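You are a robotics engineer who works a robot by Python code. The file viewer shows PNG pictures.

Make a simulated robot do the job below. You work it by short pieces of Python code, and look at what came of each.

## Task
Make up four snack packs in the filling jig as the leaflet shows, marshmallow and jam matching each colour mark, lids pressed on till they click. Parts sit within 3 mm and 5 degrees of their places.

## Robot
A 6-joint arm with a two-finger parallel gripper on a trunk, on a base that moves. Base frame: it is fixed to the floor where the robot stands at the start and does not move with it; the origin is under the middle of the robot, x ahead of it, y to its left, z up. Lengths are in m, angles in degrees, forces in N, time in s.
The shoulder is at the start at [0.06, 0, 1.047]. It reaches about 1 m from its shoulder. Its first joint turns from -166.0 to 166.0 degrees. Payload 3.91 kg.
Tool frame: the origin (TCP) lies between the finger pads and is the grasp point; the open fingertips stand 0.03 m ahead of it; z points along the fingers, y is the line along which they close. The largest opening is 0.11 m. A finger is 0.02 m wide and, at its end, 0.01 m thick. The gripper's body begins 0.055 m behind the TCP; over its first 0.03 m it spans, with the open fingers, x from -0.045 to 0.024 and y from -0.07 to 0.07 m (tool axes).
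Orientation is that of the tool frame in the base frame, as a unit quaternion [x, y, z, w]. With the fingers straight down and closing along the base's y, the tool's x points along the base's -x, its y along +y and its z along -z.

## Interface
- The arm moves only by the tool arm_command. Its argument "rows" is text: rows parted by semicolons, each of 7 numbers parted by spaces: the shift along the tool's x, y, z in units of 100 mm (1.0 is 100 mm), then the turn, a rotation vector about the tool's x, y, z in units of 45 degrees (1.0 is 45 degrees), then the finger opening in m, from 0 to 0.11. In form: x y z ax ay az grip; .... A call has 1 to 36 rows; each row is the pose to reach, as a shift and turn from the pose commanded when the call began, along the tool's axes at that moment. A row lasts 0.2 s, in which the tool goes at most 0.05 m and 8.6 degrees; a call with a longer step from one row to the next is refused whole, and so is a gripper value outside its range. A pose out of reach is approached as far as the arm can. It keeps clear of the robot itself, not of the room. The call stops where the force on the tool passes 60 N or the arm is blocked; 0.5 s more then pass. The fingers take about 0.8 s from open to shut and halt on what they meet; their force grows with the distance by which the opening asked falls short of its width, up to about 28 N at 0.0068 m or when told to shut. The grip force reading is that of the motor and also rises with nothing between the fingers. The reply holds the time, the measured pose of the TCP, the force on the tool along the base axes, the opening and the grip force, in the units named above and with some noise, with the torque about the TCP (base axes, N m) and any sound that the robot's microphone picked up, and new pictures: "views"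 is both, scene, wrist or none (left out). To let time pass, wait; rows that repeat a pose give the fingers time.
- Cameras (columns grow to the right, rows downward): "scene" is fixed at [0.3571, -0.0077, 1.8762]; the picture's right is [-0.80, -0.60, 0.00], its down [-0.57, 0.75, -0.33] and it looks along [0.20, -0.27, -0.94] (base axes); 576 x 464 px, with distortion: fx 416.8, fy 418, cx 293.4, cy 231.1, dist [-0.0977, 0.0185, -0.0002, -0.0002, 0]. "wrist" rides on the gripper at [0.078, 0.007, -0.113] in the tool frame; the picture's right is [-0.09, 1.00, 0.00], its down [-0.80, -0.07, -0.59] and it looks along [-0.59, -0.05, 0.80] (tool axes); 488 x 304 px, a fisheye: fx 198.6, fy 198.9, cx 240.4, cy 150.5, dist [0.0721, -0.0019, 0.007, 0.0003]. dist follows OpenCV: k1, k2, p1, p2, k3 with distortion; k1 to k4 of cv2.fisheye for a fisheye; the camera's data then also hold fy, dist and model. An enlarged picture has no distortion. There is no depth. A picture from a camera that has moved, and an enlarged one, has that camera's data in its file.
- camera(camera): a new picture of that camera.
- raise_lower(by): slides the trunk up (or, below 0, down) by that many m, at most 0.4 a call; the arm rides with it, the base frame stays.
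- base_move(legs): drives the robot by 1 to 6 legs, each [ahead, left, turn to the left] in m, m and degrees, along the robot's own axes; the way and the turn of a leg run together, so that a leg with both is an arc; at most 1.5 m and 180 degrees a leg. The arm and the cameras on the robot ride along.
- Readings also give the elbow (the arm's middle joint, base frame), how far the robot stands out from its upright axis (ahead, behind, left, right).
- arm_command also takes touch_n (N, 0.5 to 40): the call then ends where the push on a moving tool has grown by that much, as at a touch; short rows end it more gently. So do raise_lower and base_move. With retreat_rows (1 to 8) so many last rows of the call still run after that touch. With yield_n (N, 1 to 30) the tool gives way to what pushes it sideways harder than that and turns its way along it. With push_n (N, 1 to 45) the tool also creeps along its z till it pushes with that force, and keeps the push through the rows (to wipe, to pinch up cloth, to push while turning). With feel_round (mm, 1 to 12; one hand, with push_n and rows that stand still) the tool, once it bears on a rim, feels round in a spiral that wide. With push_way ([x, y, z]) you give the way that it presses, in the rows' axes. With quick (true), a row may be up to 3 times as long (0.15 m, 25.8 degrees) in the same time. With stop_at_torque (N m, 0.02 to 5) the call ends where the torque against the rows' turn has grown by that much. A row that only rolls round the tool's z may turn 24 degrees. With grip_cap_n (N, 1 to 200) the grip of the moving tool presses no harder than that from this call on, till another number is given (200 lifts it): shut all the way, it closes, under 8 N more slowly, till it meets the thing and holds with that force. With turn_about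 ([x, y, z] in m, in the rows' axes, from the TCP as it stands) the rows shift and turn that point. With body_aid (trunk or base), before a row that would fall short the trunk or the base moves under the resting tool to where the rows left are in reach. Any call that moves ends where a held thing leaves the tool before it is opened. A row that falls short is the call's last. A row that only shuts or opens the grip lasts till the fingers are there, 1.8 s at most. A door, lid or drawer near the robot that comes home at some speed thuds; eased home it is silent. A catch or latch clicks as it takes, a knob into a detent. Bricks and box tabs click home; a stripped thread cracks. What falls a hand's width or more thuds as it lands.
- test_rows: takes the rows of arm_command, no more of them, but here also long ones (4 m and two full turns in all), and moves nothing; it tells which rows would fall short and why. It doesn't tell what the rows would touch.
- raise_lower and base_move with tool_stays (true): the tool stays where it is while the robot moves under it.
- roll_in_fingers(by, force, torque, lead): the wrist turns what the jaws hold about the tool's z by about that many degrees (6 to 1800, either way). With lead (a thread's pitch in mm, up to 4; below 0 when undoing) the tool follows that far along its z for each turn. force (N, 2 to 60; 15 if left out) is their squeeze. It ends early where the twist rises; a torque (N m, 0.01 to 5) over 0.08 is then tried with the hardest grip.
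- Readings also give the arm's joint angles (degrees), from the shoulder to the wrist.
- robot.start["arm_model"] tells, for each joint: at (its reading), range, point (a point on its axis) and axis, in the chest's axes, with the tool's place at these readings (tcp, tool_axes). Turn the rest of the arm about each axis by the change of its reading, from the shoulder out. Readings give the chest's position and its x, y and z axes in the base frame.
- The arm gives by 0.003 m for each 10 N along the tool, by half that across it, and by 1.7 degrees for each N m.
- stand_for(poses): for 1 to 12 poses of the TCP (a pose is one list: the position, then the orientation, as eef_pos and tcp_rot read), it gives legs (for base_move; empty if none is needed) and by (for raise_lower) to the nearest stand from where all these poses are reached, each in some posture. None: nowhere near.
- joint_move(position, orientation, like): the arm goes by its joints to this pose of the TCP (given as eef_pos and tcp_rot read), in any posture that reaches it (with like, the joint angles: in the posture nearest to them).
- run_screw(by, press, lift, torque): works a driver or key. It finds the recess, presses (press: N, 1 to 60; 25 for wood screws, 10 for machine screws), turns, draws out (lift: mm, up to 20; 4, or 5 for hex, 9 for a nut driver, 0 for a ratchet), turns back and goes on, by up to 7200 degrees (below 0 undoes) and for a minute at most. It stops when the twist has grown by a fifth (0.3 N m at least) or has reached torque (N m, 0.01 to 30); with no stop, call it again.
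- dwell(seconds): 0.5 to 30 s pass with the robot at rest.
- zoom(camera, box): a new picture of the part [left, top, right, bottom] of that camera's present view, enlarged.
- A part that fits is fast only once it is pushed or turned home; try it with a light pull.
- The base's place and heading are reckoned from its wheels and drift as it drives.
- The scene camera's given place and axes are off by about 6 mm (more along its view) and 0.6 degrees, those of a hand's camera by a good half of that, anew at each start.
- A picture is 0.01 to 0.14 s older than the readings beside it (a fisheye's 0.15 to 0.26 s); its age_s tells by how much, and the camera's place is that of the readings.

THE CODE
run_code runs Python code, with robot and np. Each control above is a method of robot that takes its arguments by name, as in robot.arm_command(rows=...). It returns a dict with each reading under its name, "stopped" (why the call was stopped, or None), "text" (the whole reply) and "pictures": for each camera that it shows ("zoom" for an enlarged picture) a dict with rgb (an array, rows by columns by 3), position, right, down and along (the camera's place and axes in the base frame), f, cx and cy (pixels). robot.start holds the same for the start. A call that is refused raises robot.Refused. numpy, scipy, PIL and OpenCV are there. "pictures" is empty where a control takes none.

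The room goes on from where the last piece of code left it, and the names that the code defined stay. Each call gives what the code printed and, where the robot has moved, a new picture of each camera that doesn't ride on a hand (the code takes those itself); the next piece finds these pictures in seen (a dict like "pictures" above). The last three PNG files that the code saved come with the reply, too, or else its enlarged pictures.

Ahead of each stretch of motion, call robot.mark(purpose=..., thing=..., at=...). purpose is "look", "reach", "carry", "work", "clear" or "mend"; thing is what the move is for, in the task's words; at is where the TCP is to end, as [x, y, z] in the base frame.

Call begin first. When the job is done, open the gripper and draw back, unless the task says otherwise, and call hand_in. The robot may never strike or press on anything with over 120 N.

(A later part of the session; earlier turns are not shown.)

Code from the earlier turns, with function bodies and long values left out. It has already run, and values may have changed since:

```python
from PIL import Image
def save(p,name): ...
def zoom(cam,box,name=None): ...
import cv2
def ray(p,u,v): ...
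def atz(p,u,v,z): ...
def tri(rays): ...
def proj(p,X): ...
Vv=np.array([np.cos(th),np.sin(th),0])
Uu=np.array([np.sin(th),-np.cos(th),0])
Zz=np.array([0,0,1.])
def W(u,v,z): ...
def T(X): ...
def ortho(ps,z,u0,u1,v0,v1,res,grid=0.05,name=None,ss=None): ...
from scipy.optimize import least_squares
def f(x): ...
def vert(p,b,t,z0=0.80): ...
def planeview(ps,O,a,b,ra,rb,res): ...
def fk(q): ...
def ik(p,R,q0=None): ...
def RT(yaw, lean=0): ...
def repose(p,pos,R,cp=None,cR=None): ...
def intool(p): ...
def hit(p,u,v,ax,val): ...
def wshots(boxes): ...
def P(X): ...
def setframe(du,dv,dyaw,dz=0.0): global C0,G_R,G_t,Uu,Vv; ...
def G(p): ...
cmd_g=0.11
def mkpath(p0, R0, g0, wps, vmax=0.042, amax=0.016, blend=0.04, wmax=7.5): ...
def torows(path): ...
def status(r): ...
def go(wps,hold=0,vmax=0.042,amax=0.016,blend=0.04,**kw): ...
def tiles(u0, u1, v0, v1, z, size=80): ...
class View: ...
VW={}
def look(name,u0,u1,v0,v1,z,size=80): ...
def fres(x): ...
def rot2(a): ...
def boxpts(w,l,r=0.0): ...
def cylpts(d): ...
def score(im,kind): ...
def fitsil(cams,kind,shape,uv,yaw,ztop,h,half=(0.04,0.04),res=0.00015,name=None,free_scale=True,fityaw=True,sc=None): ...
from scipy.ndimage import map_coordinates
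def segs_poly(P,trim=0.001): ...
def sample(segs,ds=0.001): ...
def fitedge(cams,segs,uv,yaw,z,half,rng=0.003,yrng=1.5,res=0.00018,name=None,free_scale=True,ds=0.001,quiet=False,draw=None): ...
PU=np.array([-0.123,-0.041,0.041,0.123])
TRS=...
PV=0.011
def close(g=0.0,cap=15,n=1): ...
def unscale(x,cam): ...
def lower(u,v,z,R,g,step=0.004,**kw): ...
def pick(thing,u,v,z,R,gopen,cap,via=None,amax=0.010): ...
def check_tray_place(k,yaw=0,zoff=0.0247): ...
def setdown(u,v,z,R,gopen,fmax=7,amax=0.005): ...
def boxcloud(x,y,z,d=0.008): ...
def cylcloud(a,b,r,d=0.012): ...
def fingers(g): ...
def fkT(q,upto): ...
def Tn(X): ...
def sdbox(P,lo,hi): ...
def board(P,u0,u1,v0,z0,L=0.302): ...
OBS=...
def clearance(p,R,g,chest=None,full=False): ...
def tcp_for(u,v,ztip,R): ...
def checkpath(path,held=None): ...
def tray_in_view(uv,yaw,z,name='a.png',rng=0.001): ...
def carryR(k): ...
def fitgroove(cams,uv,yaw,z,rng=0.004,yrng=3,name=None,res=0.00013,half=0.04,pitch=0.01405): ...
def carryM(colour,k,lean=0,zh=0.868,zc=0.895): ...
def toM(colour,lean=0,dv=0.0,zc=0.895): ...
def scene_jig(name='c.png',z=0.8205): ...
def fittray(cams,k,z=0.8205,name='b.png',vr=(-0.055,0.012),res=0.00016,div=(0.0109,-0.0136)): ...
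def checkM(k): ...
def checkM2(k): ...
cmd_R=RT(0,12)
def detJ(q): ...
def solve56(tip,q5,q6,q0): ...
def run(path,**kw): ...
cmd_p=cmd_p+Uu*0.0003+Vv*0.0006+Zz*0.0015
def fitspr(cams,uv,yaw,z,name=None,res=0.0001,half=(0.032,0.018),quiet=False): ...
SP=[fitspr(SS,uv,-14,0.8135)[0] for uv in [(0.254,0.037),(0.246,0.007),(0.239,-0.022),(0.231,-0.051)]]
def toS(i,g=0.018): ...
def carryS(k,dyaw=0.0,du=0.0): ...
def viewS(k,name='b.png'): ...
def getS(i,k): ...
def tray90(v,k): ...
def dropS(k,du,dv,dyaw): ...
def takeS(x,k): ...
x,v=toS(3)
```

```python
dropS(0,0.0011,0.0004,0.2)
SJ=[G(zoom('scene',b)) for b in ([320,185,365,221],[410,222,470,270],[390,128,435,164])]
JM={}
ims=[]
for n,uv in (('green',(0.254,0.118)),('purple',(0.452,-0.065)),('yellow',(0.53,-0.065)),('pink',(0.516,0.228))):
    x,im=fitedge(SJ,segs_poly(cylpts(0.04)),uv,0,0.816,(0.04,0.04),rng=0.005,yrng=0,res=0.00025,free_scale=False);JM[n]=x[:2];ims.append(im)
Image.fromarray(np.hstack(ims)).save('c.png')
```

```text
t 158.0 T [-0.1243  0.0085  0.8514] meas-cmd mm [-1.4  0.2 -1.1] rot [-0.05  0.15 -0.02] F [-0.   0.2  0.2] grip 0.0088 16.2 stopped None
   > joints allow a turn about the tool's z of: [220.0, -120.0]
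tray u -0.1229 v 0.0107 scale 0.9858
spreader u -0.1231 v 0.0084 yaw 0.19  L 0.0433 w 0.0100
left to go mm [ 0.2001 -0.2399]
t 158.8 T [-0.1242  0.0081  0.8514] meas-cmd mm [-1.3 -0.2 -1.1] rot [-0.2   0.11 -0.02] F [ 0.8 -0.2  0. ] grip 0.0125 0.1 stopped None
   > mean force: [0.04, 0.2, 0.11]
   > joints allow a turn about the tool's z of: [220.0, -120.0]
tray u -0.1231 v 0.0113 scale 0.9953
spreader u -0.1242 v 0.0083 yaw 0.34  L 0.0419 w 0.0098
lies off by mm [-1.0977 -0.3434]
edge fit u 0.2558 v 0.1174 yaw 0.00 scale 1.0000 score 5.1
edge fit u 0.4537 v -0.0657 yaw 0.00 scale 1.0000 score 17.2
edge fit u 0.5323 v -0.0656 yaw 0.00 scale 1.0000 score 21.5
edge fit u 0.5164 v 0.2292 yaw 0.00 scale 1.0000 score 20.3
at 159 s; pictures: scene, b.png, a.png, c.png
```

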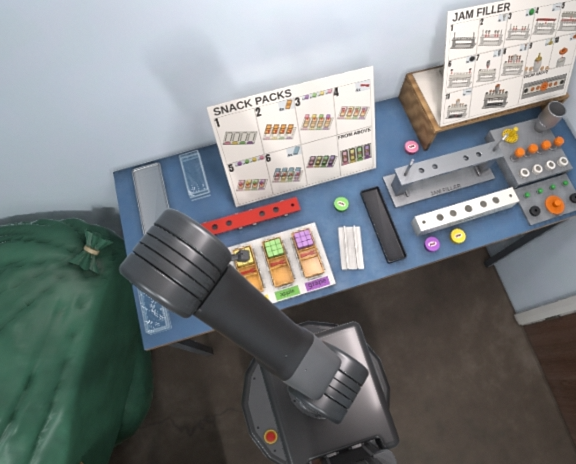

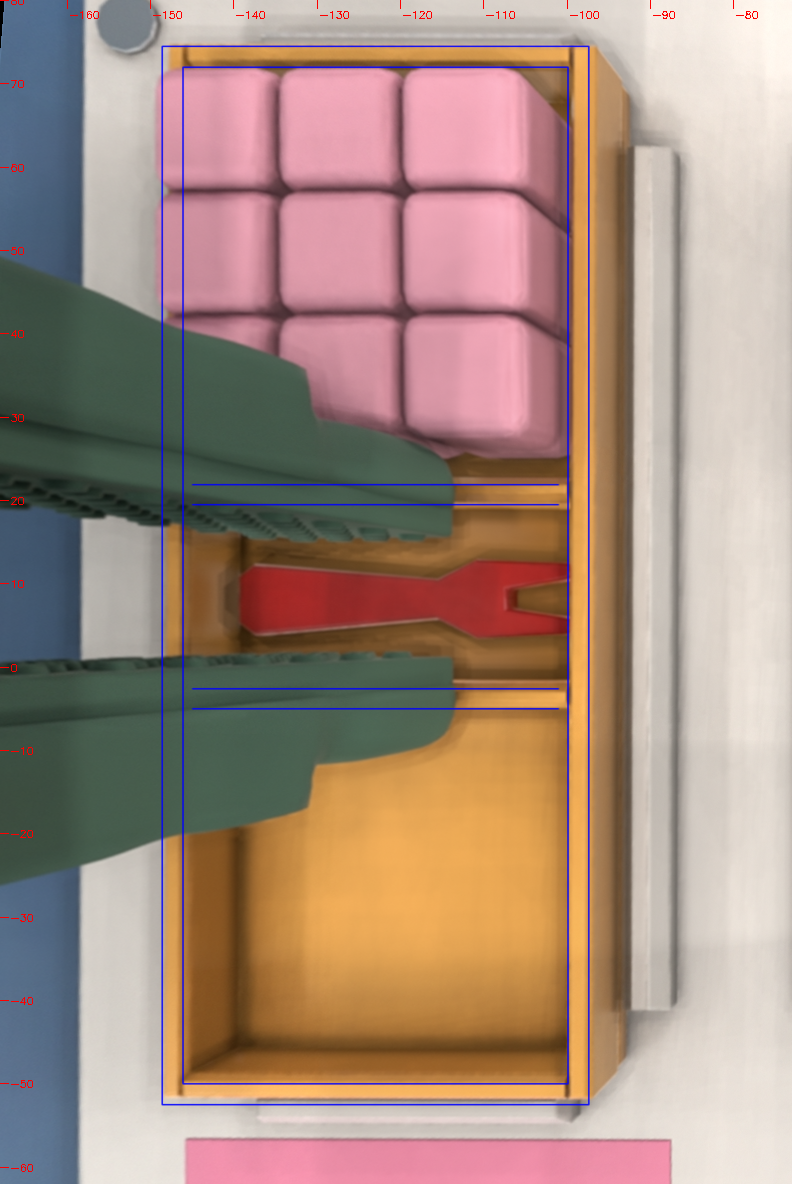

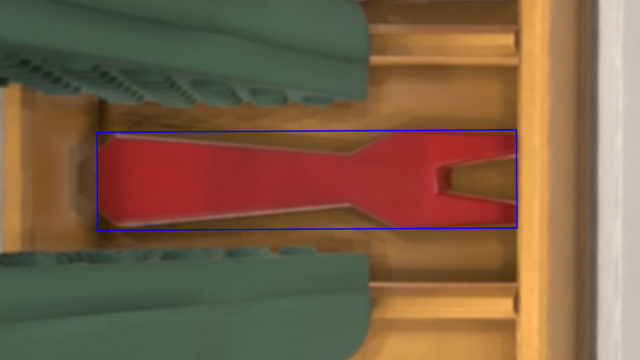

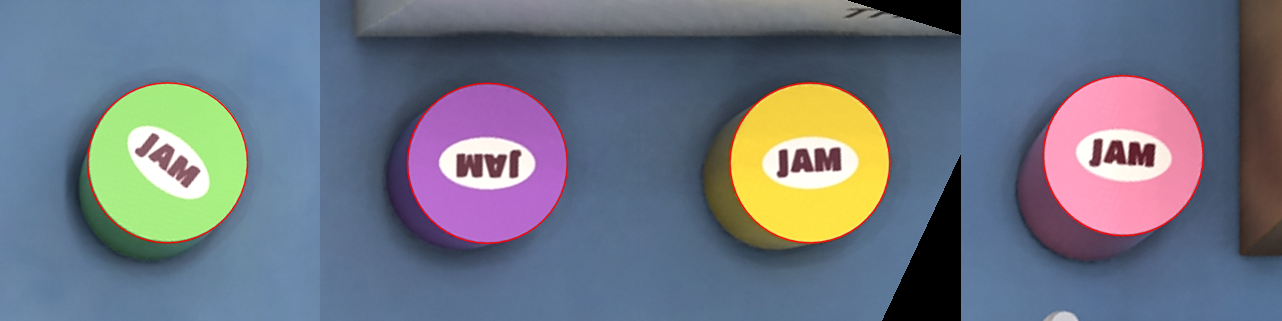

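```python
OBS['shelf']=lambda P:sdbox(P,(0.553,0.210,0.79),(1,0.42,0.908))
OBS['bar']=lambda P:sdbox(P,(0.42,-0.036,0.79),(0.76,0.016,0.848))
for yaw in (-120,-100,-90,-75,-60,-45,-20,0,30,45,60,70,80,90,110):
    R=RT(yaw);print('pink',yaw,*clearance(W(0.5158,0.228,0.840),R,0.052))
for n in ('green','purple','yellow'):
    for yaw in (0,-38,52):
        print(n,yaw,*clearance(W(*JM[n],0.840),RT(yaw),0.052))
```

```text
pink -120 [(-13.0, 'body', 'shelf'), (-2.4, 'body', 'board2'), (8.0, 'fing', 'shelf')] [35. 71.  0. 42.  0. 67. 85.] 0.0
pink -100 [(-13.0, 'body', 'shelf'), (7.8, 'body', 'board2'), (19.8, 'neck', 'board2')] [35. 71.  0. 42.  0. 67. 65.] 0.0
pink -90 [(-7.8, 'body', 'shelf'), (12.2, 'body', 'board2'), (18.8, 'neck', 'board2')] [35. 71.  0. 42.  0. 67. 55.] 0.0
pink -75 [(-9.6, 'body', 'shelf'), (8.9, 'body', 'board2'), (18.9, 'neck', 'board2')] [35. 71.  0. 42.  0. 67. 40.] 0.0
pink -60 [(-13.0, 'body', 'shelf'), (3.7, 'body', 'board2'), (13.3, 'fing', 'shelf')] [35. 71.  0. 42.  0. 67. 25.] 0.0
pink -45 [(-13.0, 'body', 'shelf'), (-3.8, 'body', 'board2'), (4.1, 'fing', 'shelf')] [35. 71.  0. 42.  0. 67. 10.] 0.0
pink -20 [(-13.0, 'body', 'shelf'), (-4.7, 'fing', 'shelf'), (-2.6, 'body', 'board2')] [ 35.  71.   0.  42.   0.  67. -15.] 0.0
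pink 0 [(-13.0, 'body', 'shelf'), (-3.8, 'fing', 'shelf'), (3.2, 'body', 'board2')] [ 35.  71.   0.  42.   0.  67. -35.] 0.0
pink 30 [(-13.0, 'body', 'shelf'), (-4.3, 'fing', 'shelf'), (-1.6, 'body', 'board2')] [ 35.  71.   0.  42.   0.  67. -65.] 0.0
pink 45 [(-13.0, 'body', 'shelf'), (-0.3, 'fing', 'shelf'), (2.0, 'body', 'board2')] [ 35.  71.   0.  42.   0.  67. -80.] 0.0
pink 60 [(-10.6, 'body', 'shelf'), (6.3, 'fing', 'shelf'), (13.5, 'body', 'board2')] [ 35.  71.   0.  42.   0.  67. -95.] 0.0
pink 70 [(-3.8, 'body', 'shelf'), (11.9, 'fing', 'shelf'), (18.9, 'neck', 'board2')] [  35.   71.    0.   42.    0.   67. -105.] 0.0
pink 80 [(4.2, 'body', 'shelf'), (13.3, 'cam', 'board2'), (18.3, 'fing', 'shelf')] [  35.   71.    0.   42.    0.   67. -115.] 0.0
pink 90 [(2.9, 'cam', 'board2'), (13.2, 'body', 'shelf'), (18.8, 'neck', 'board2')] [  35.   71.    0.   42.    0.   67. -125.] 0.0
pink 110 [(-3.9, 'cam', 'board2'), (4.8, 'body', 'shelf'), (17.2, 'fing', 'shelf')] [  35.   71.    0.   42.    0.   67. -145.] 0.0
green 0 [(71.0, 'fing', 'board'), (77.3, 'body', 'board'), (103.2, 'body', 'filler')] [ 17.  49.   0.  94.   0.  36. -17.] 0.0
green -38 [(51.2, 'fing', 'board'), (56.8, 'body', 'board'), (87.1, 'body', 'filler')] [17. 49.  0. 94.  0. 36. 21.] 0.0
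green 52 [(46.8, 'fing', 'board'), (55.4, 'body', 'board'), (98.0, 'cam', 'filler')] [ 17.  49.   0.  94.   0.  36. -69.] 0.0
purple 0 [(19.7, 'fing', 'bar'), (47.0, 'body', 'bar'), (97.0, 'neck', 'bar')] [ 50.  49.   0.  95.   0.  36. -51.] 0.0
purple -38 [(-3.4, 'fing', 'bar'), (47.0, 'body', 'bar'), (92.1, 'body', 'filler')] [ 50.  49.   0.  95.   0.  36. -13.] 0.0
purple 52 [(-8.8, 'fing', 'bar'), (47.0, 'body', 'bar'), (90.5, 'body', 'filler')] [  50.   49.    0.   95.    0.   36. -103.] 0.0
yellow 0 [(19.6, 'fing', 'bar'), (47.0, 'body', 'bar'), (97.0, 'neck', 'bar')] [ 56.  54.   0.  82.   0.  44. -56.] 0.0
yellow -38 [(-3.5, 'fing', 'bar'), (47.0, 'body', 'bar'), (92.0, 'body', 'filler')] [ 56.  54.   0.  82.   0.  44. -18.] 0.0
yellow 52 [(-8.9, 'fing', 'bar'), (47.0, 'body', 'bar'), (90.4, 'body', 'filler')] [  56.   54.    0.   82.    0.   44. -108.] 0.0
at 159 s; pictures: none, as the robot has not moved
```

```python
for yaw in (78,82,86,90):
  for lean in (-4,-6,-8):
    R=RT(yaw,lean);print('pink',yaw,lean,*clearance(tcp_for(0.5158,0.228,0.810,R),R,0.052))
```

```text
pink 78 -4 [(8.4, 'body', 'shelf'), (15.8, 'cam', 'board2'), (18.8, 'fing', 'shelf')] [  34.   70.    0.   45.   -4.   64. -110.] 0.0
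pink 78 -6 [(11.3, 'body', 'shelf'), (16.1, 'cam', 'board2'), (19.8, 'fing', 'shelf')] [  33.   70.    0.   46.   -6.   62. -109.] 0.0
pink 78 -8 [(14.3, 'body', 'shelf'), (16.1, 'fore', 'board'), (17.6, 'cam', 'board2')] [  33.   70.    0.   47.   -9.   60. -107.] 0.0
pink 82 -4 [(11.8, 'body', 'shelf'), (12.2, 'cam', 'board2'), (21.5, 'fing', 'shelf')] [  34.   70.    0.   45.   -4.   63. -114.] 0.0
pink 82 -6 [(12.9, 'cam', 'board2'), (14.8, 'body', 'shelf'), (22.3, 'fing', 'shelf')] [  33.   70.    0.   46.   -6.   61. -113.] 0.0
pink 82 -8 [(14.7, 'cam', 'board2'), (16.7, 'fore', 'board'), (17.9, 'body', 'shelf')] [  33.   69.    0.   48.   -8.   60. -111.] 0.0
pink 86 -4 [(8.7, 'cam', 'board2'), (15.5, 'body', 'shelf'), (24.3, 'fing', 'shelf')] [  34.   70.    0.   45.   -4.   63. -118.] 0.0
pink 86 -6 [(9.8, 'cam', 'board2'), (18.5, 'body', 'shelf'), (24.5, 'fore', 'board')] [  33.   70.    0.   47.   -6.   61. -117.] 0.0
pink 86 -8 [(11.1, 'cam', 'board2'), (17.6, 'fore', 'board'), (21.5, 'body', 'shelf')] [  33.   69.    0.   48.   -8.   59. -115.] 0.0
pink 90 -4 [(5.1, 'cam', 'board2'), (19.2, 'body', 'shelf'), (26.3, 'body', 'filler')] [  34.   70.    0.   45.   -4.   62. -123.] 0.0
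pink 90 -6 [(6.6, 'cam', 'board2'), (22.2, 'body', 'shelf'), (25.5, 'fore', 'board')] [  33.   69.    0.   47.   -6.   60. -121.] 0.0
pink 90 -8 [(7.6, 'cam', 'board2'), (18.8, 'fore', 'board'), (25.0, 'body', 'filler')] [  33.   69.    0.   49.   -8.   58. -119.] 0.0
at 159 s; pictures: none, as the robot has not moved
```

```python
JAM=segs_poly(cylpts(0.0398))
def fitjam(v,uv,z,name='a.png',rng=0.004):
    x,_=fitedge(v.cams(),JAM,uv,0,z,(0.035,0.035),rng=rng,yrng=0,res=0.00012,name=name,ds=0.0008,quiet=True)
    c=v.cams()[0];cz=T(c['position'])[2];ctr=unscale(x,c);zt=cz-(cz-z)/x[3]
    print('jam as seen',x[:2],'scale %.4f'%x[3],'-> centre',ctr,'top z %.4f'%zt);return ctr,zt,x
Rj=RT(81,-6);p0=T(cmd_p);hv=tcp_for(0.5158,0.228,0.829,Rj);hT=T(hv)
wps=[(W(p0[0],p0[1],0.90),cmd_R,0.0128,0.03),(W(0.33,0.06,1.035),RT(84,-3),0.045,0.12),(W(hT[0],hT[1]-0.004,1.03),Rj,0.052,0.055),(hv,Rj,0.052)]
path=mkpath(cmd_p,cmd_R,cmd_g,wps,amax=0.013);checkpath(path)
robot.mark(purpose='reach',thing='pink jam',at=list(hv-Zz*0.019))
r=run(path+[path[-1]]*2)
v=look('j',0.48,0.56,0.19,0.27,0.815,size=60)
ctr,zt,x=fitjam(v,(0.5158,0.228),0.8155)
sj=scene_jig(z=0.8125)
zz=zoom('scene',[370,60,490,156],'b.png')
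```

```text
rows 25 least clearance [((16.1, 'body', 'shelf'), 24, np.float64(0.0)), ((20.1, 'body', 'shelf'), 23, np.float64(0.0)), ((21.7, 'fing', 'shelf'), 21, np.float64(0.0))] max ik err 0.0
t 165.2 T [0.51   0.2282 0.8583] meas-cmd mm [-2.7 -0.2 -0.5] rot [ 0.08  0.24 -0.16] F [-0.6 -0.5 -0.7] grip 0.0519 0.0 stopped None
   > mean force: [0.0, -0.08, -0.11]
   > joints allow a turn about the tool's z of: [280.0, -60.0]
jam as seen [0.5149 0.2274] scale 1.0200 -> centre [0.5162 0.2271] top z 0.8187
at 165 s; pictures: scene, a.png, c.png, b.png
```

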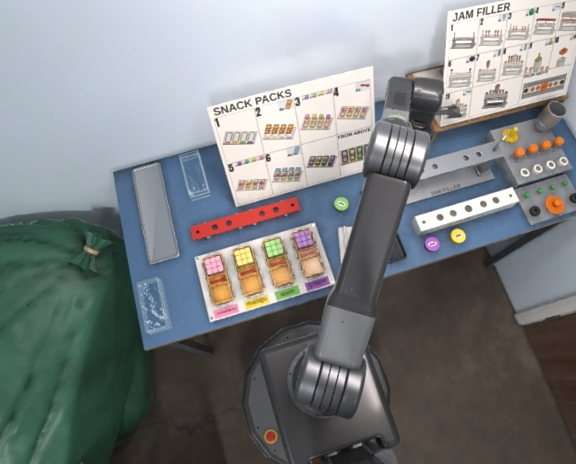

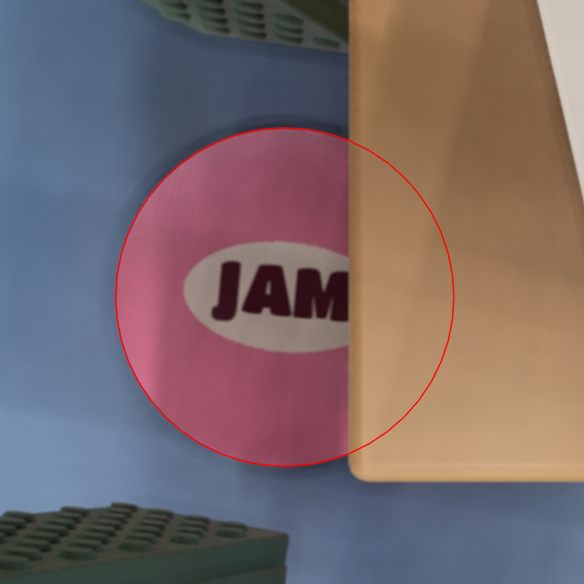

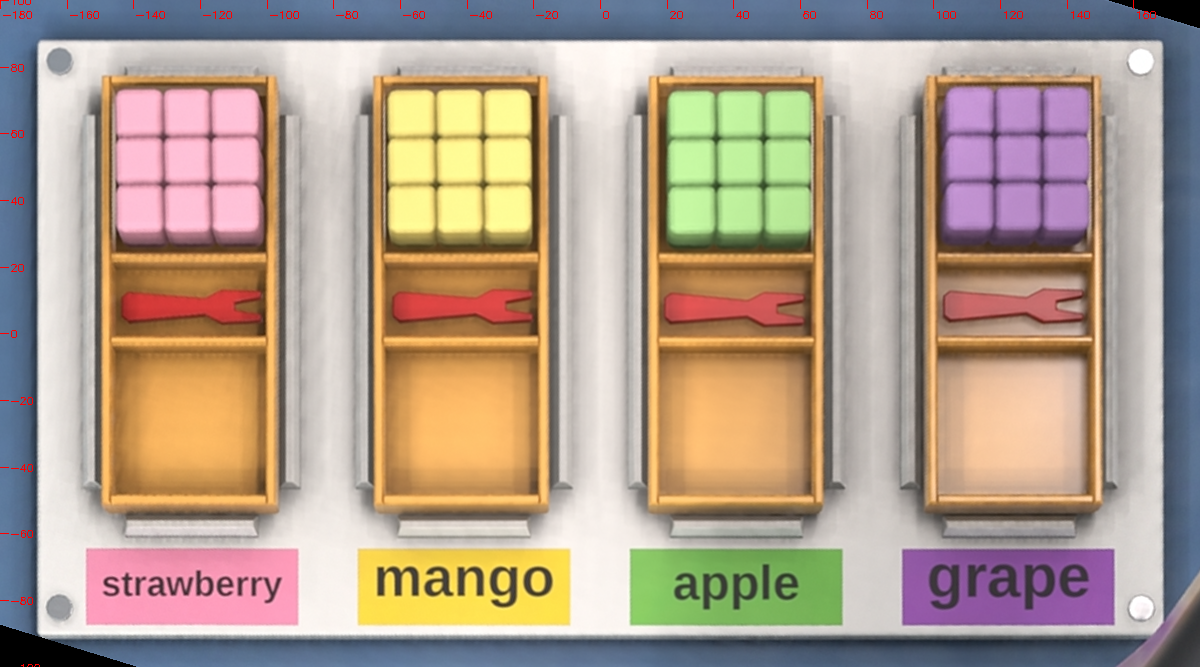

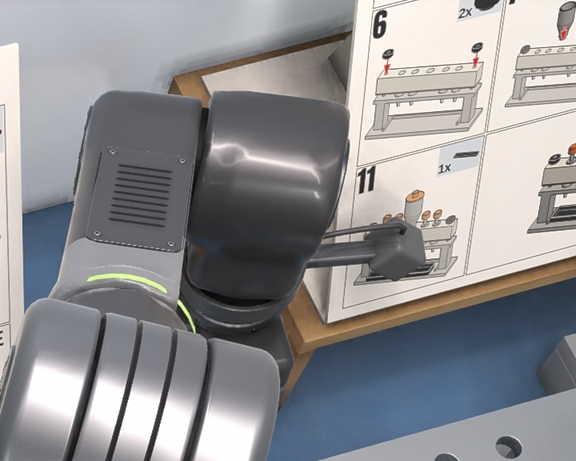

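```python
JV=PV-0.0385
pt=T(tcp_for(0.5160,0.2272,0.812,Rj));print(clearance(W(*pt),Rj,0.05))
r=pick('pink jam',*pt,Rj,0.05,10,amax=0.006)
assert 0.037<r['grip_width']<0.042
inhand=cmd_R.T@(W(0.5160,0.2272,0.818)-cmd_p)
p0=T(cmd_p);Rp=RT(84,-6);tgt=W(PU[0],JV,0.8435)-Rp@inhand
wps=[(W(p0[0],p0[1]-0.004,1.03),cmd_R,0,0.05),(W(0.36,0.07,1.03),cmd_R,0,0.1),(tgt+Zz*0.04,Rp,0,0.04),(tgt,Rp,0)]
path=mkpath(cmd_p,cmd_R,0,wps,vmax=0.04,amax=0.012);checkpath(path,boxcloud((-.02,.02),(-.02,.02),(0.024,0.042)))
robot.mark(purpose='carry',thing='pink jam to the strawberry tray',at=list(tgt-Zz*0.015))
r=run(path+[path[-1]]*2)
def viewJ(k):
    v=look('j',PU[k]-0.05,PU[k]+0.05,-0.07,0.08,0.8215,size=70)
    top=T(cmd_p+cmd_R@inhand);ctr,zt,x=fitjam(v,top[:2],top[2])
    res=0.00014;u0,u1,v0,v1=PU[k]-0.05,PU[k]+0.05,-0.075,0.08
    im=ortho(v.cams(),0.8215,u0,u1,v0,v1,res,grid=0.01)
    for a,b in TRS:
        A=np.array([a,b])+[PU[k],PV];A=np.round(np.c_[(A[:,0]-u0)/res,(v1-A[:,1])/res]*16).astype(int)
        cv2.line(im,tuple(map(int,A[0])),tuple(map(int,A[1])),(0,0,255),1,cv2.LINE_AA,4)
    Image.fromarray(im).save('b.png');print('camera',T(v.cams()[0]['position']));return v,ctr,zt
v,ctr,zt=viewJ(0)
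```

```text
([(13.8, 'body', 'shelf'), (15.3, 'cam', 'board2'), (21.7, 'fing', 'shelf')], array([  33.,   70.,    0.,   46.,   -6.,   62., -112.]), np.float64(0.0))
t 167.7 T [0.511  0.2284 0.8412] meas-cmd mm [-1.9  0.7 -0.6] rot [-0.04  0.05 -0.21] F [-0.4 -0.4  1. ] grip 0.0384 8.4 stopped None
   > joints allow a turn about the tool's z of: [280.0, -60.0]
rows 27 least clearance [((13.0, 'held', 'shelf'), 0, np.float64(0.0)), ((13.0, 'held', 'shelf'), 1, np.float64(0.0)), ((13.0, 'held', 'shelf'), 2, np.float64(0.0))] max ik err 0.0
t 174.4 T [-0.1264 -0.0275  0.8667] meas-cmd mm [-0.2 -0.4 -0.6] rot [-0.31  0.12 -0.04] F [ 0.  -0.4 -0.4] grip 0.0384 8.2 stopped None
   > mean force: [0.05, 0.04, -0.05]
   > joints allow a turn about the tool's z of: [200.0, -140.0]
jam as seen [-0.1216 -0.0276] scale 0.9928 -> centre [-0.122  -0.0275] top z 0.8424
camera [-0.0598 -0.0383  0.989 ]
at 174 s; pictures: scene, a.png, b.png
```

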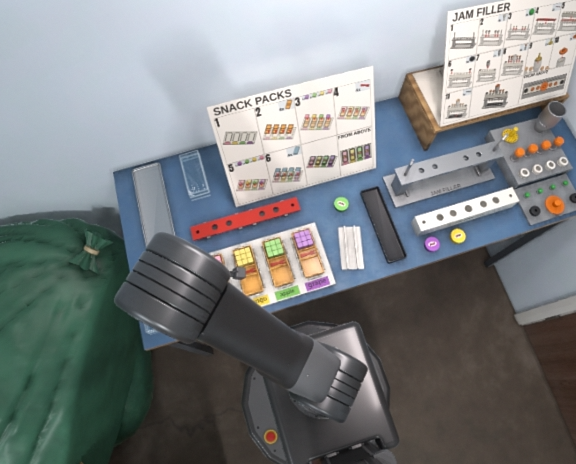

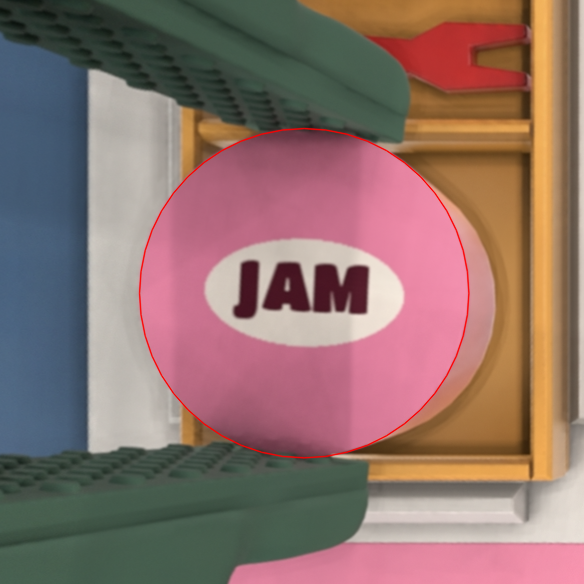

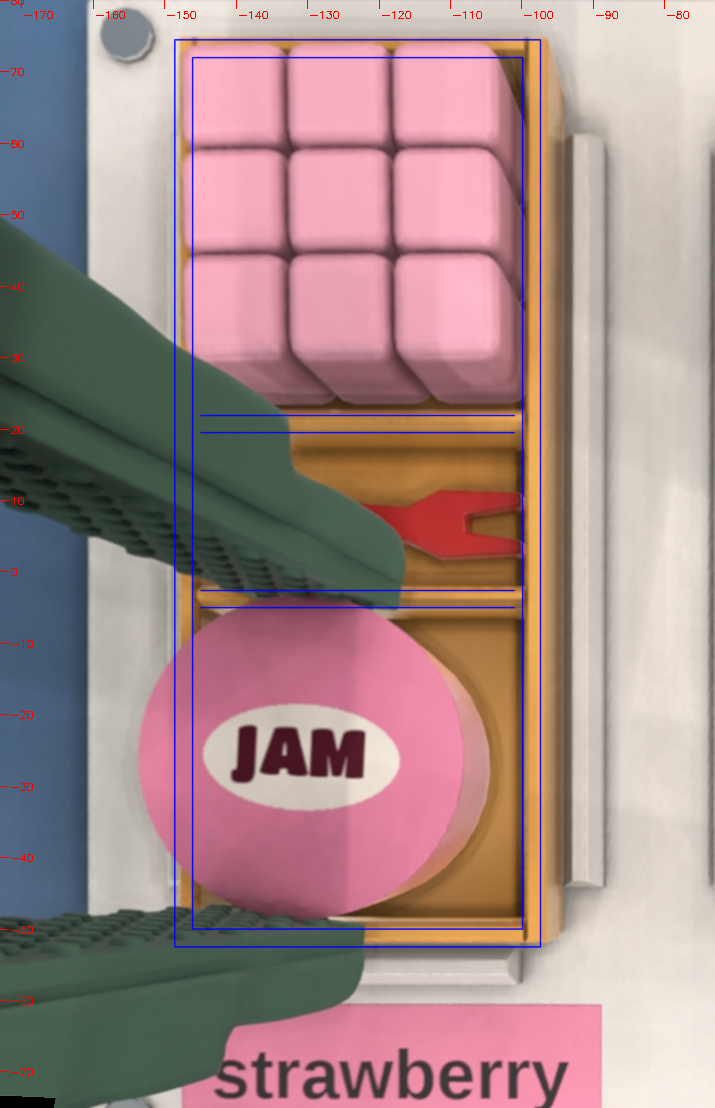

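```python
p0=T(cmd_p);R=cmd_R.copy()
r=go([(W(p0[0]-0.0003,p0[1]+0.0003,p0[2]-0.005),R,0),(W(p0[0]-0.0003,p0[1]+0.0003,p0[2]-0.0143),R,0)],amax=0.005,blend=0.003,hold=1)
v,ctr,zt=viewJ(0)
```

```text
t 175.5 T [-0.1289 -0.0266  0.8538] meas-cmd mm [-2.5  0.2  0.8] rot [-0.25  0.22  0.06] F [ 0.5 -0.2  0.3] grip 0.0384 7.2 stopped None
   > joints allow a turn about the tool's z of: [200.0, -140.0]
jam as seen [-0.1219 -0.0274] scale 0.9939 -> centre [-0.1223 -0.0273] top z 0.8283
camera [-0.0601 -0.038   0.9747]
at 176 s; pictures: scene, a.png, b.png
```

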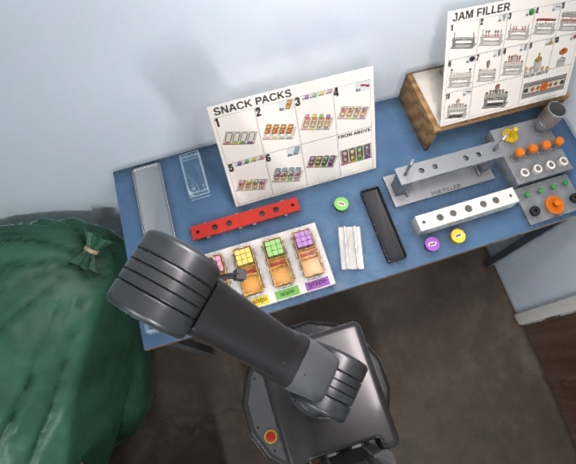

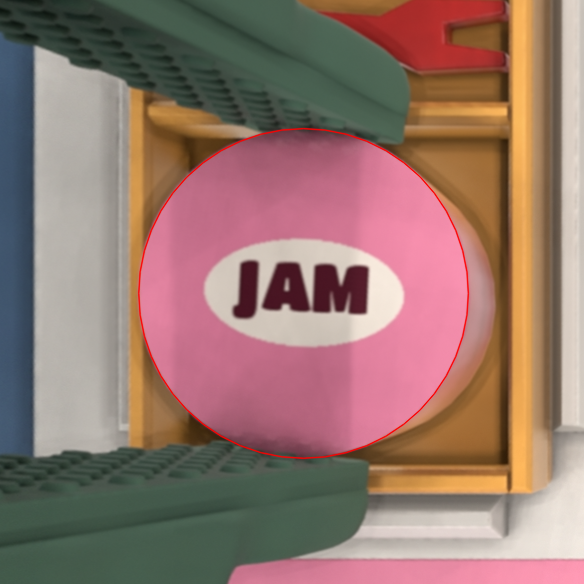

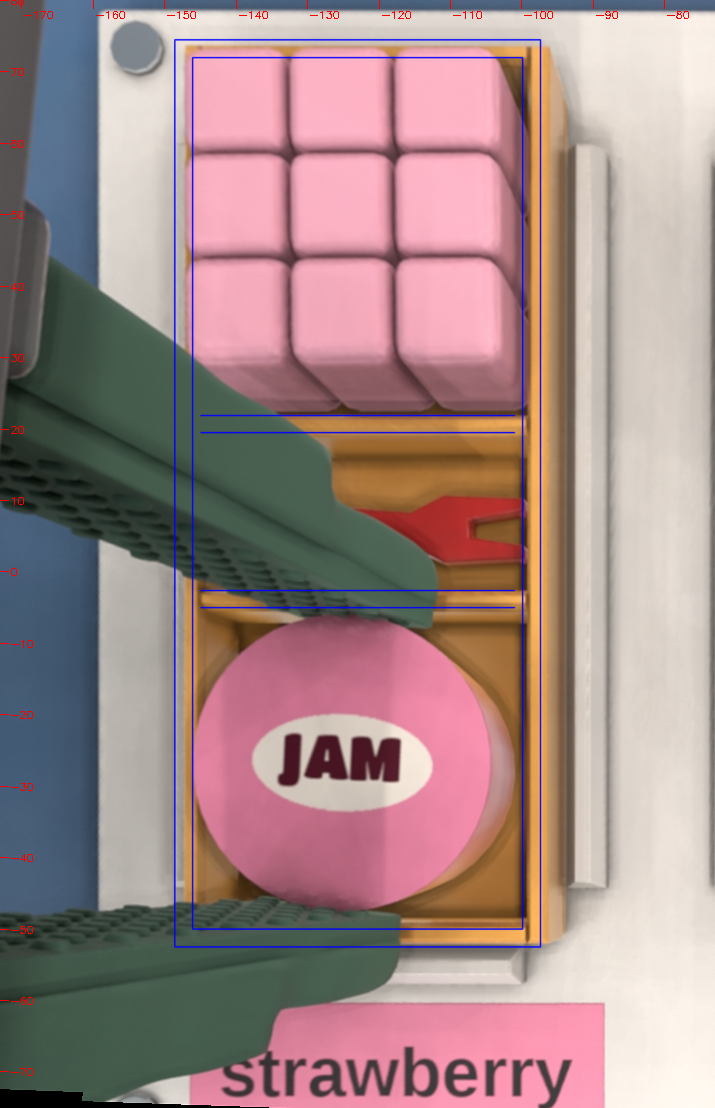

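```python
def releaseJ(thing,du=0,dv=0,dz=-0.001):
    pb=cmd_p+Uu*du+Vv*dv+Zz*dz
    robot.mark(purpose='clear',thing=thing,at=list(pb))
    return run([(pb,cmd_R,0),(pb,cmd_R,0.047)])
r=releaseJ('pink jam',dz=-0.0012)
def toJ(n,yaw,zc=0.895,via=None):
    uv=JM[n]+[-0.001,0];p0=T(cmd_p);R=RT(yaw);tgt=W(*uv,0.862)
    wps=[(W(p0[0],p0[1],zc),cmd_R,0.047,0.025)]+(via or [])+[(tgt+Zz*(zc-0.862),R,0.052,0.028),(tgt,R,0.052)]
    path=mkpath(cmd_p,cmd_R,cmd_g,wps,amax=0.013);checkpath(path)
    robot.mark(purpose='reach',thing=n+' jam',at=list(tgt-Zz*0.021))
    r=run(path+[path[-1]]*2)
    v=look('j',uv[0]-0.04,uv[0]+0.04,uv[1]-0.04,uv[1]+0.04,0.816,size=60)
    return fitjam(v,uv,0.8165)
ctr,zt,x=toJ('green',52)
sj=scene_jig(z=0.8265)
```

```text
t 176.2 T [-0.1276 -0.0272  0.8534] meas-cmd mm [-1.2 -0.3  1.6] rot [-0.25  0.22  0.06] F [ 0.2 -0.3  2.7] grip 0.0472 0.1 stopped None
   > joints allow a turn about the tool's z of: [200.0, -140.0]
rows 15 least clearance [((54.9, 'fing', 'board'), 14, np.float64(0.0)), ((57.9, 'fing', 'board'), 13, np.float64(0.0)), ((67.8, 'fing', 'board'), 12, np.float64(0.0))] max ik err 0.0
t 180.3 T [0.2536 0.117  0.8617] meas-cmd mm [-1.1 -0.4 -0.3] rot [-0.15  0.33 -0.27] F [ 0.7 -0.7  0. ] grip 0.0513 0.0 stopped None
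   > mean force: [-0.03, 0.04, -0.46]
   > joints allow a turn about the tool's z of: [240.0, -100.0]
jam as seen [0.2596 0.1129] scale 0.9342 -> centre [0.2557 0.1162] top z 0.8053
at 180 s; pictures: scene, a.png, c.png
```

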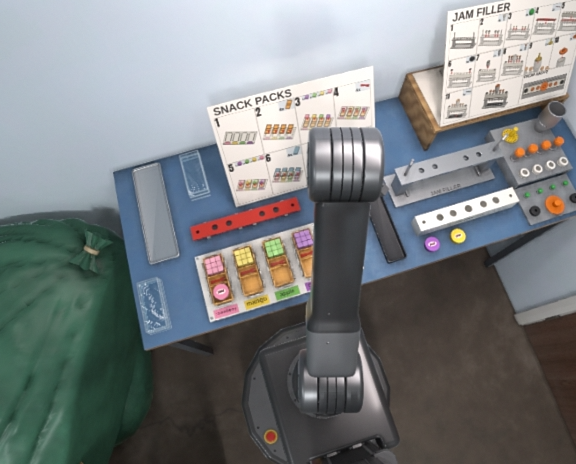

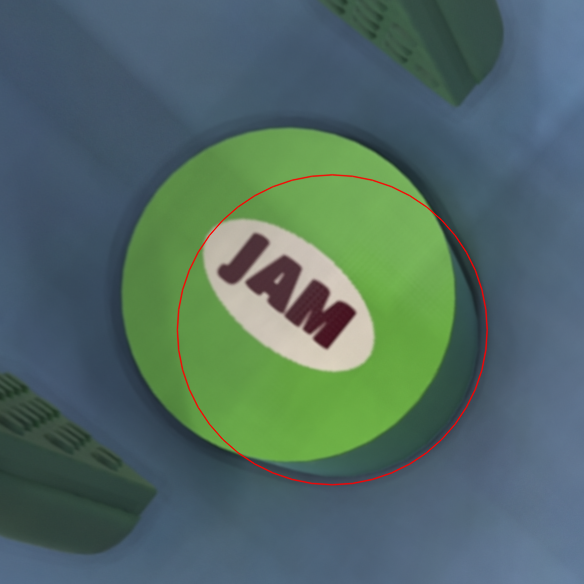

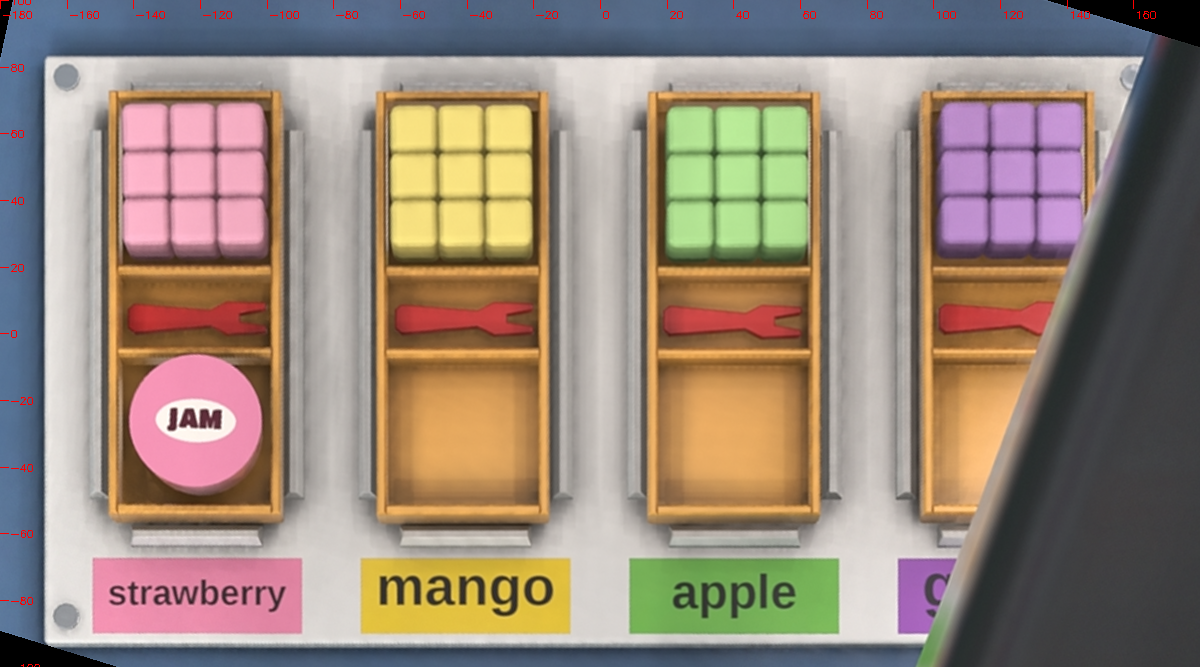

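```python
def fitcircle(cams,uv,z,name='a.png',res=0.00012,half=0.035,D=0.0398,rng=0.004):
    u0,u1,v0,v1=uv[0]-half,uv[0]+half,uv[1]-half,uv[1]+half
    im=ortho(cams,z,u0,u1,v0,v1,res,grid=None);f=cv2.GaussianBlur(im.astype(np.float32),(0,0),0.00022/res)
    # the white label gives the middle, the rim the size
    mn=f.min(2);mx=f.max(2);yy,xx=np.mgrid[:f.shape[0],:f.shape[1]];near=np.hypot(xx-half/res,yy-half/res)<0.0175/res
    m=((mn/mx>0.78)&(mx>110)&near).astype(np.uint8);cs=cv2.findContours(m,cv2.RETR_EXTERNAL,cv2.CHAIN_APPROX_NONE)[0]
    (cx,cy),ax,ang=cv2.fitEllipse(cv2.convexHull(max(cs,key=cv2.contourArea)))
    an=np.linspace(0,2*np.pi,180,endpoint=False);rs=np.arange(D/2-0.0015,D/2+0.0015,0.00004)/res;pts=[]
    for a in an:
        pr=np.stack([map_coordinates(f[...,c],[cy+rs*np.sin(a),cx+rs*np.cos(a)],order=1) for c in range(3)],1)
        g=np.linalg.norm(np.diff(pr,axis=0),axis=1);i=g.argmax();r_=(rs[i]+rs[i+1])/2;pts.append([cx+r_*np.cos(a),cy+r_*np.sin(a)])
    pts=np.array(pts);s=least_squares(lambda x:np.hypot(*(pts-x[:2]).T)-x[2],[cx,cy,D/2/res],loss='cauchy',f_scale=1).x
    cv2.circle(im,(int(s[0]*16),int(s[1]*16)),int(s[2]*16),(255,0,0),1,cv2.LINE_AA,4)
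    if name: Image.fromarray(im).save(name)
    return np.array([u0+s[0]*res,v1-s[1]*res,0,s[2]*res*2/D]),im
def fitjam(v,uv,z,name='a.png'):
    x,_=fitcircle(v.cams(),uv,z,name)
    c=v.cams()[0];cz=T(c['position'])[2];ctr=unscale(x,c);zt=cz-(cz-z)/x[3]
    print('jam as seen',x[:2],'scale %.4f'%x[3],'-> centre',ctr,'top z %.4f'%zt);return ctr,zt,x
ctr,zt,x=fitjam(VW['j'],JM['green'],0.8165)
print('pink in scene',fitcircle(sj,(PU[0],JV),0.8275,name=None)[0])
def takeJ(n,k,ctr,zt,yawp,zc=0.89,via=None):
    global inhand
    r=pick(n+' jam',ctr[0],ctr[1],zt-0.0058+0.03,cmd_R.copy(),0.05,10,amax=0.006)
    assert 0.037<r['grip_width']<0.042
    inhand=cmd_R.T@(W(ctr[0],ctr[1],zt)-cmd_p)
    p0=T(cmd_p);Rp=RT(yawp);tgt=W(PU[k]-0.0005,JV,0.8445)-Rp@inhand
    wps=[(W(p0[0],p0[1],zc),cmd_R,0,0.03)]+(via or [])+[(tgt+Zz*0.024,Rp,0,0.022),(tgt,Rp,0)]
    path=mkpath(cmd_p,cmd_R,0,wps,vmax=0.04,amax=0.012)
    robot.mark(purpose='carry',thing=n+' jam to its tray',at=list(tgt-Zz*0.015))
    r=run(path+[path[-1]]*2);return viewJ(k)
assert abs(ctr[0]-0.2546)<0.0015 and abs(zt-0.817)<0.0015
v,ctr,zt=takeJ('green',2,ctr,zt,90,zc=0.895)
```

```text
jam as seen [0.2543 0.1171] scale 1.0055 -> centre [0.2546 0.1168] top z 0.8174
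pink in scene [-0.1214 -0.0263  0.      0.998 ]
t 183.1 T [0.2524 0.1172 0.8422] meas-cmd mm [-2.2  0.4  0.6] rot [-0.17 -0.16 -0.27] F [0.2 0.2 0.3] grip 0.0384 8.6 stopped None
   > joints allow a turn about the tool's z of: [240.0, -100.0]
t 186.6 T [ 0.0387 -0.0281  0.8679] meas-cmd mm [-1.8 -0.6 -0.8] rot [-0.05 -0.1   0.03] F [-0.1 -0.3 -0.4] grip 0.0384 8.4 stopped None
   > mean force: [0.08, -0.04, -0.28]
   > joints allow a turn about the tool's z of: [240.0, -100.0]
jam as seen [ 0.0412 -0.0274] scale 1.0031 -> centre [ 0.0415 -0.0274] top z 0.8449
camera [ 0.12   -0.0316  0.9827]
at 187 s; pictures: scene, a.png, b.png
```

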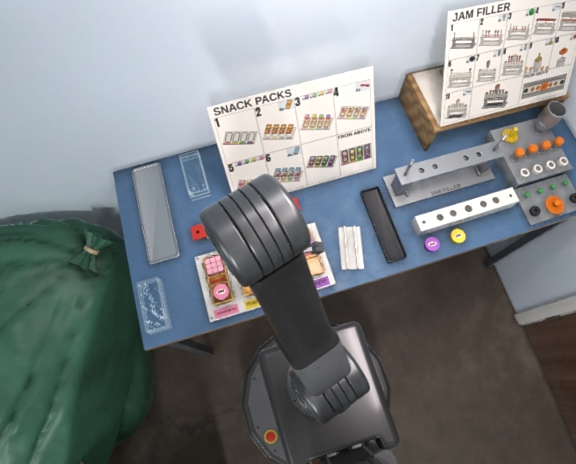

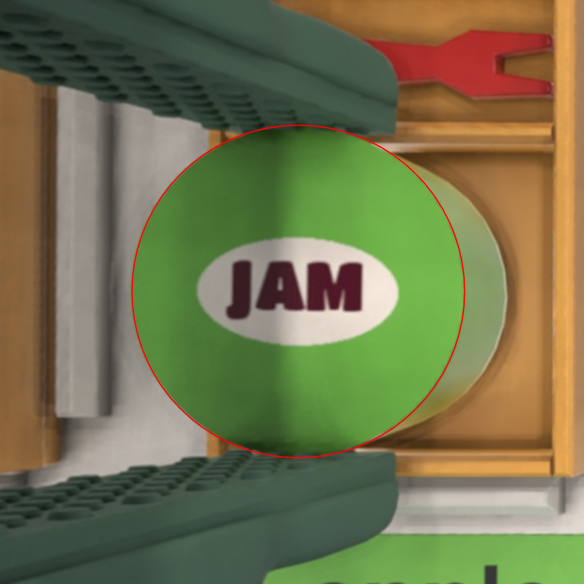

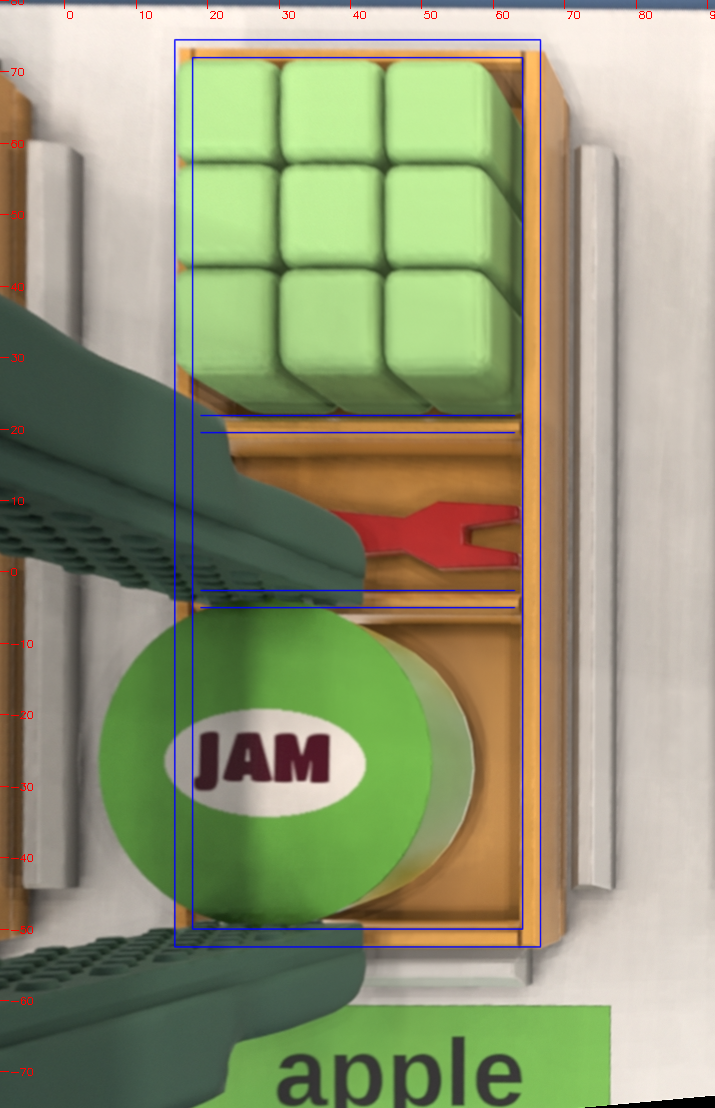

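```python
def lowerJ(k,du,dv,z=0.8528):
    p0=T(cmd_p);R=cmd_R.copy()
    r=go([(W(p0[0]+du,p0[1]+dv,p0[2]-0.005),R,0),(W(p0[0]+du,p0[1]+dv,z),R,0)],amax=0.005,blend=0.003,hold=1)
    return viewJ(k)
v,ctr,zt=lowerJ(2,-0.0008,-0.0005)
```

```text
t 187.7 T [ 0.0383 -0.0272  0.8531] meas-cmd mm [-1.4  0.8  0.3] rot [-0.16 -0.3   0.03] F [-0.8 -0.1  0.9] grip 0.0384 8.0 stopped None
   > joints allow a turn about the tool's z of: [240.0, -100.0]
jam as seen [ 0.0404 -0.0279] scale 1.0015 -> centre [ 0.0405 -0.0279] top z 0.8288
camera [ 0.1192 -0.0321  0.9668]
at 188 s; pictures: scene, a.png, b.png
```

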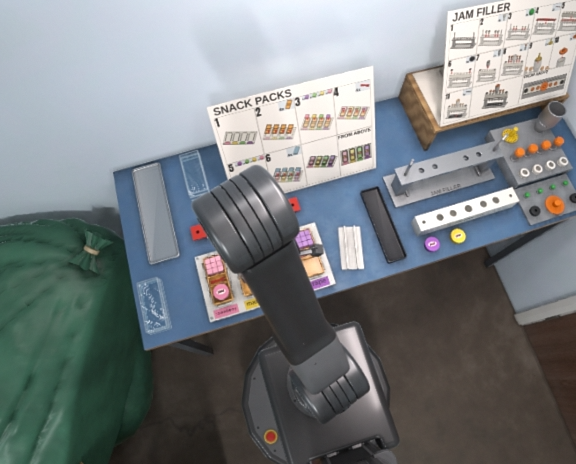

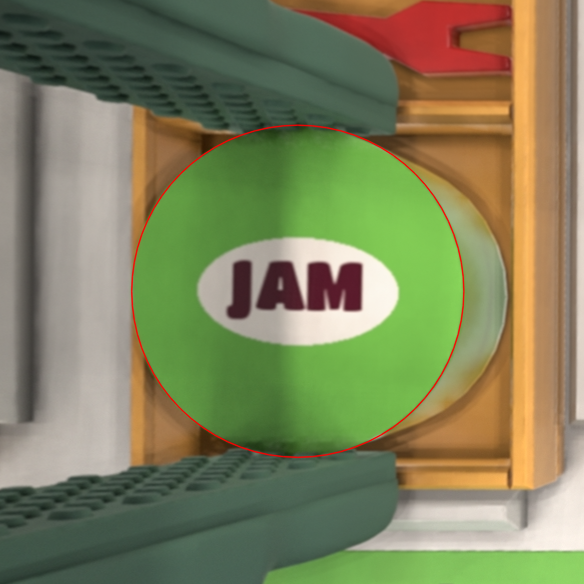

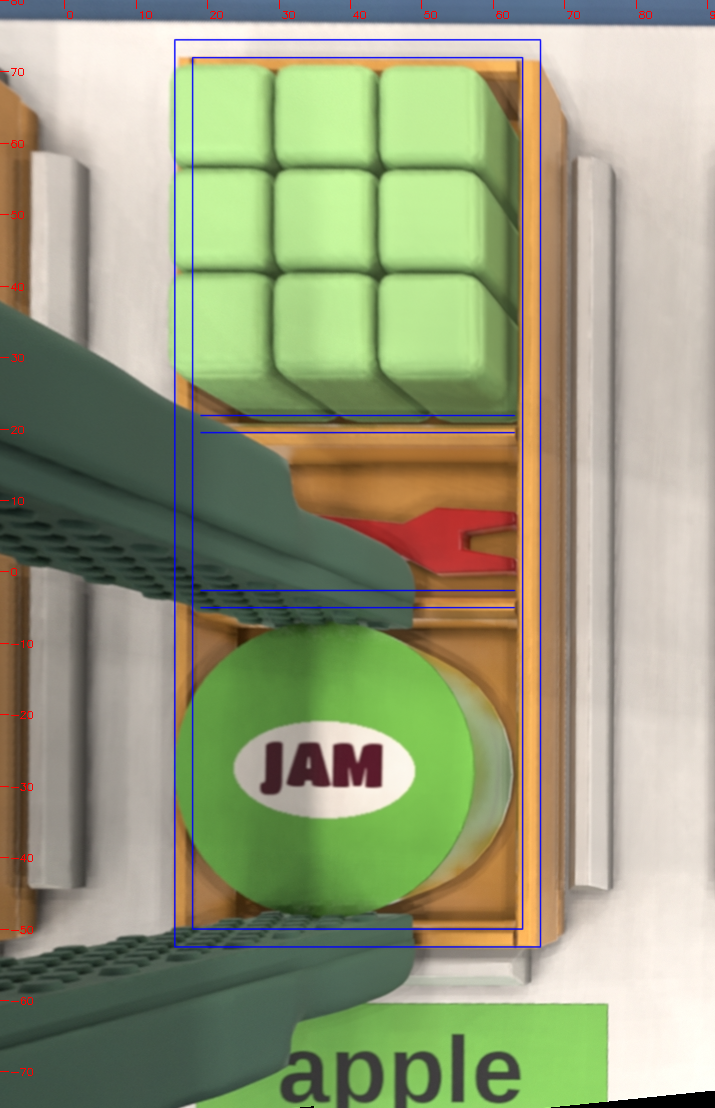

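```python
r=releaseJ('green jam',du=-0.0007,dz=-0.0005)
ctr,zt,x=toJ('purple',0,zc=0.9)
sj=scene_jig(z=0.8275)
print('green in scene',fitcircle(sj,(PU[2],JV),0.8275,name=None)[0])
```

```text
t 188.4 T [ 0.0375 -0.0286  0.8516] meas-cmd mm [-1.5 -0.6 -0.7] rot [-0.15 -0.05  0.13] F [-0.1  0.4  0.9] grip 0.0476 0.1 stopped None
   > joints allow a turn about the tool's z of: [240.0, -100.0]
rows 17 least clearance [((19.7, 'fing', 'bar'), 15, np.float64(0.0)), ((19.7, 'fing', 'bar'), 16, np.float64(0.0)), ((21.1, 'fing', 'bar'), 14, np.float64(0.0))] max ik err 0.0
t 194.3 T [ 0.4493 -0.0659  0.8628] meas-cmd mm [-3.4 -0.2  0.8] rot [-0.14  0.44 -0.1 ] F [-0.8 -0.1  0.2] grip 0.0535 0.0 stopped None
   > mean force: [-0.03, 0.05, -0.04]
   > joints allow a turn about the tool's z of: [220.0, -120.0]
jam as seen [ 0.4538 -0.0664] scale 1.0025 -> centre [ 0.4537 -0.0666] top z 0.8169
green in scene [ 0.0414 -0.0273  0.      0.9988]
at 194 s; pictures: scene, a.png, c.png
```

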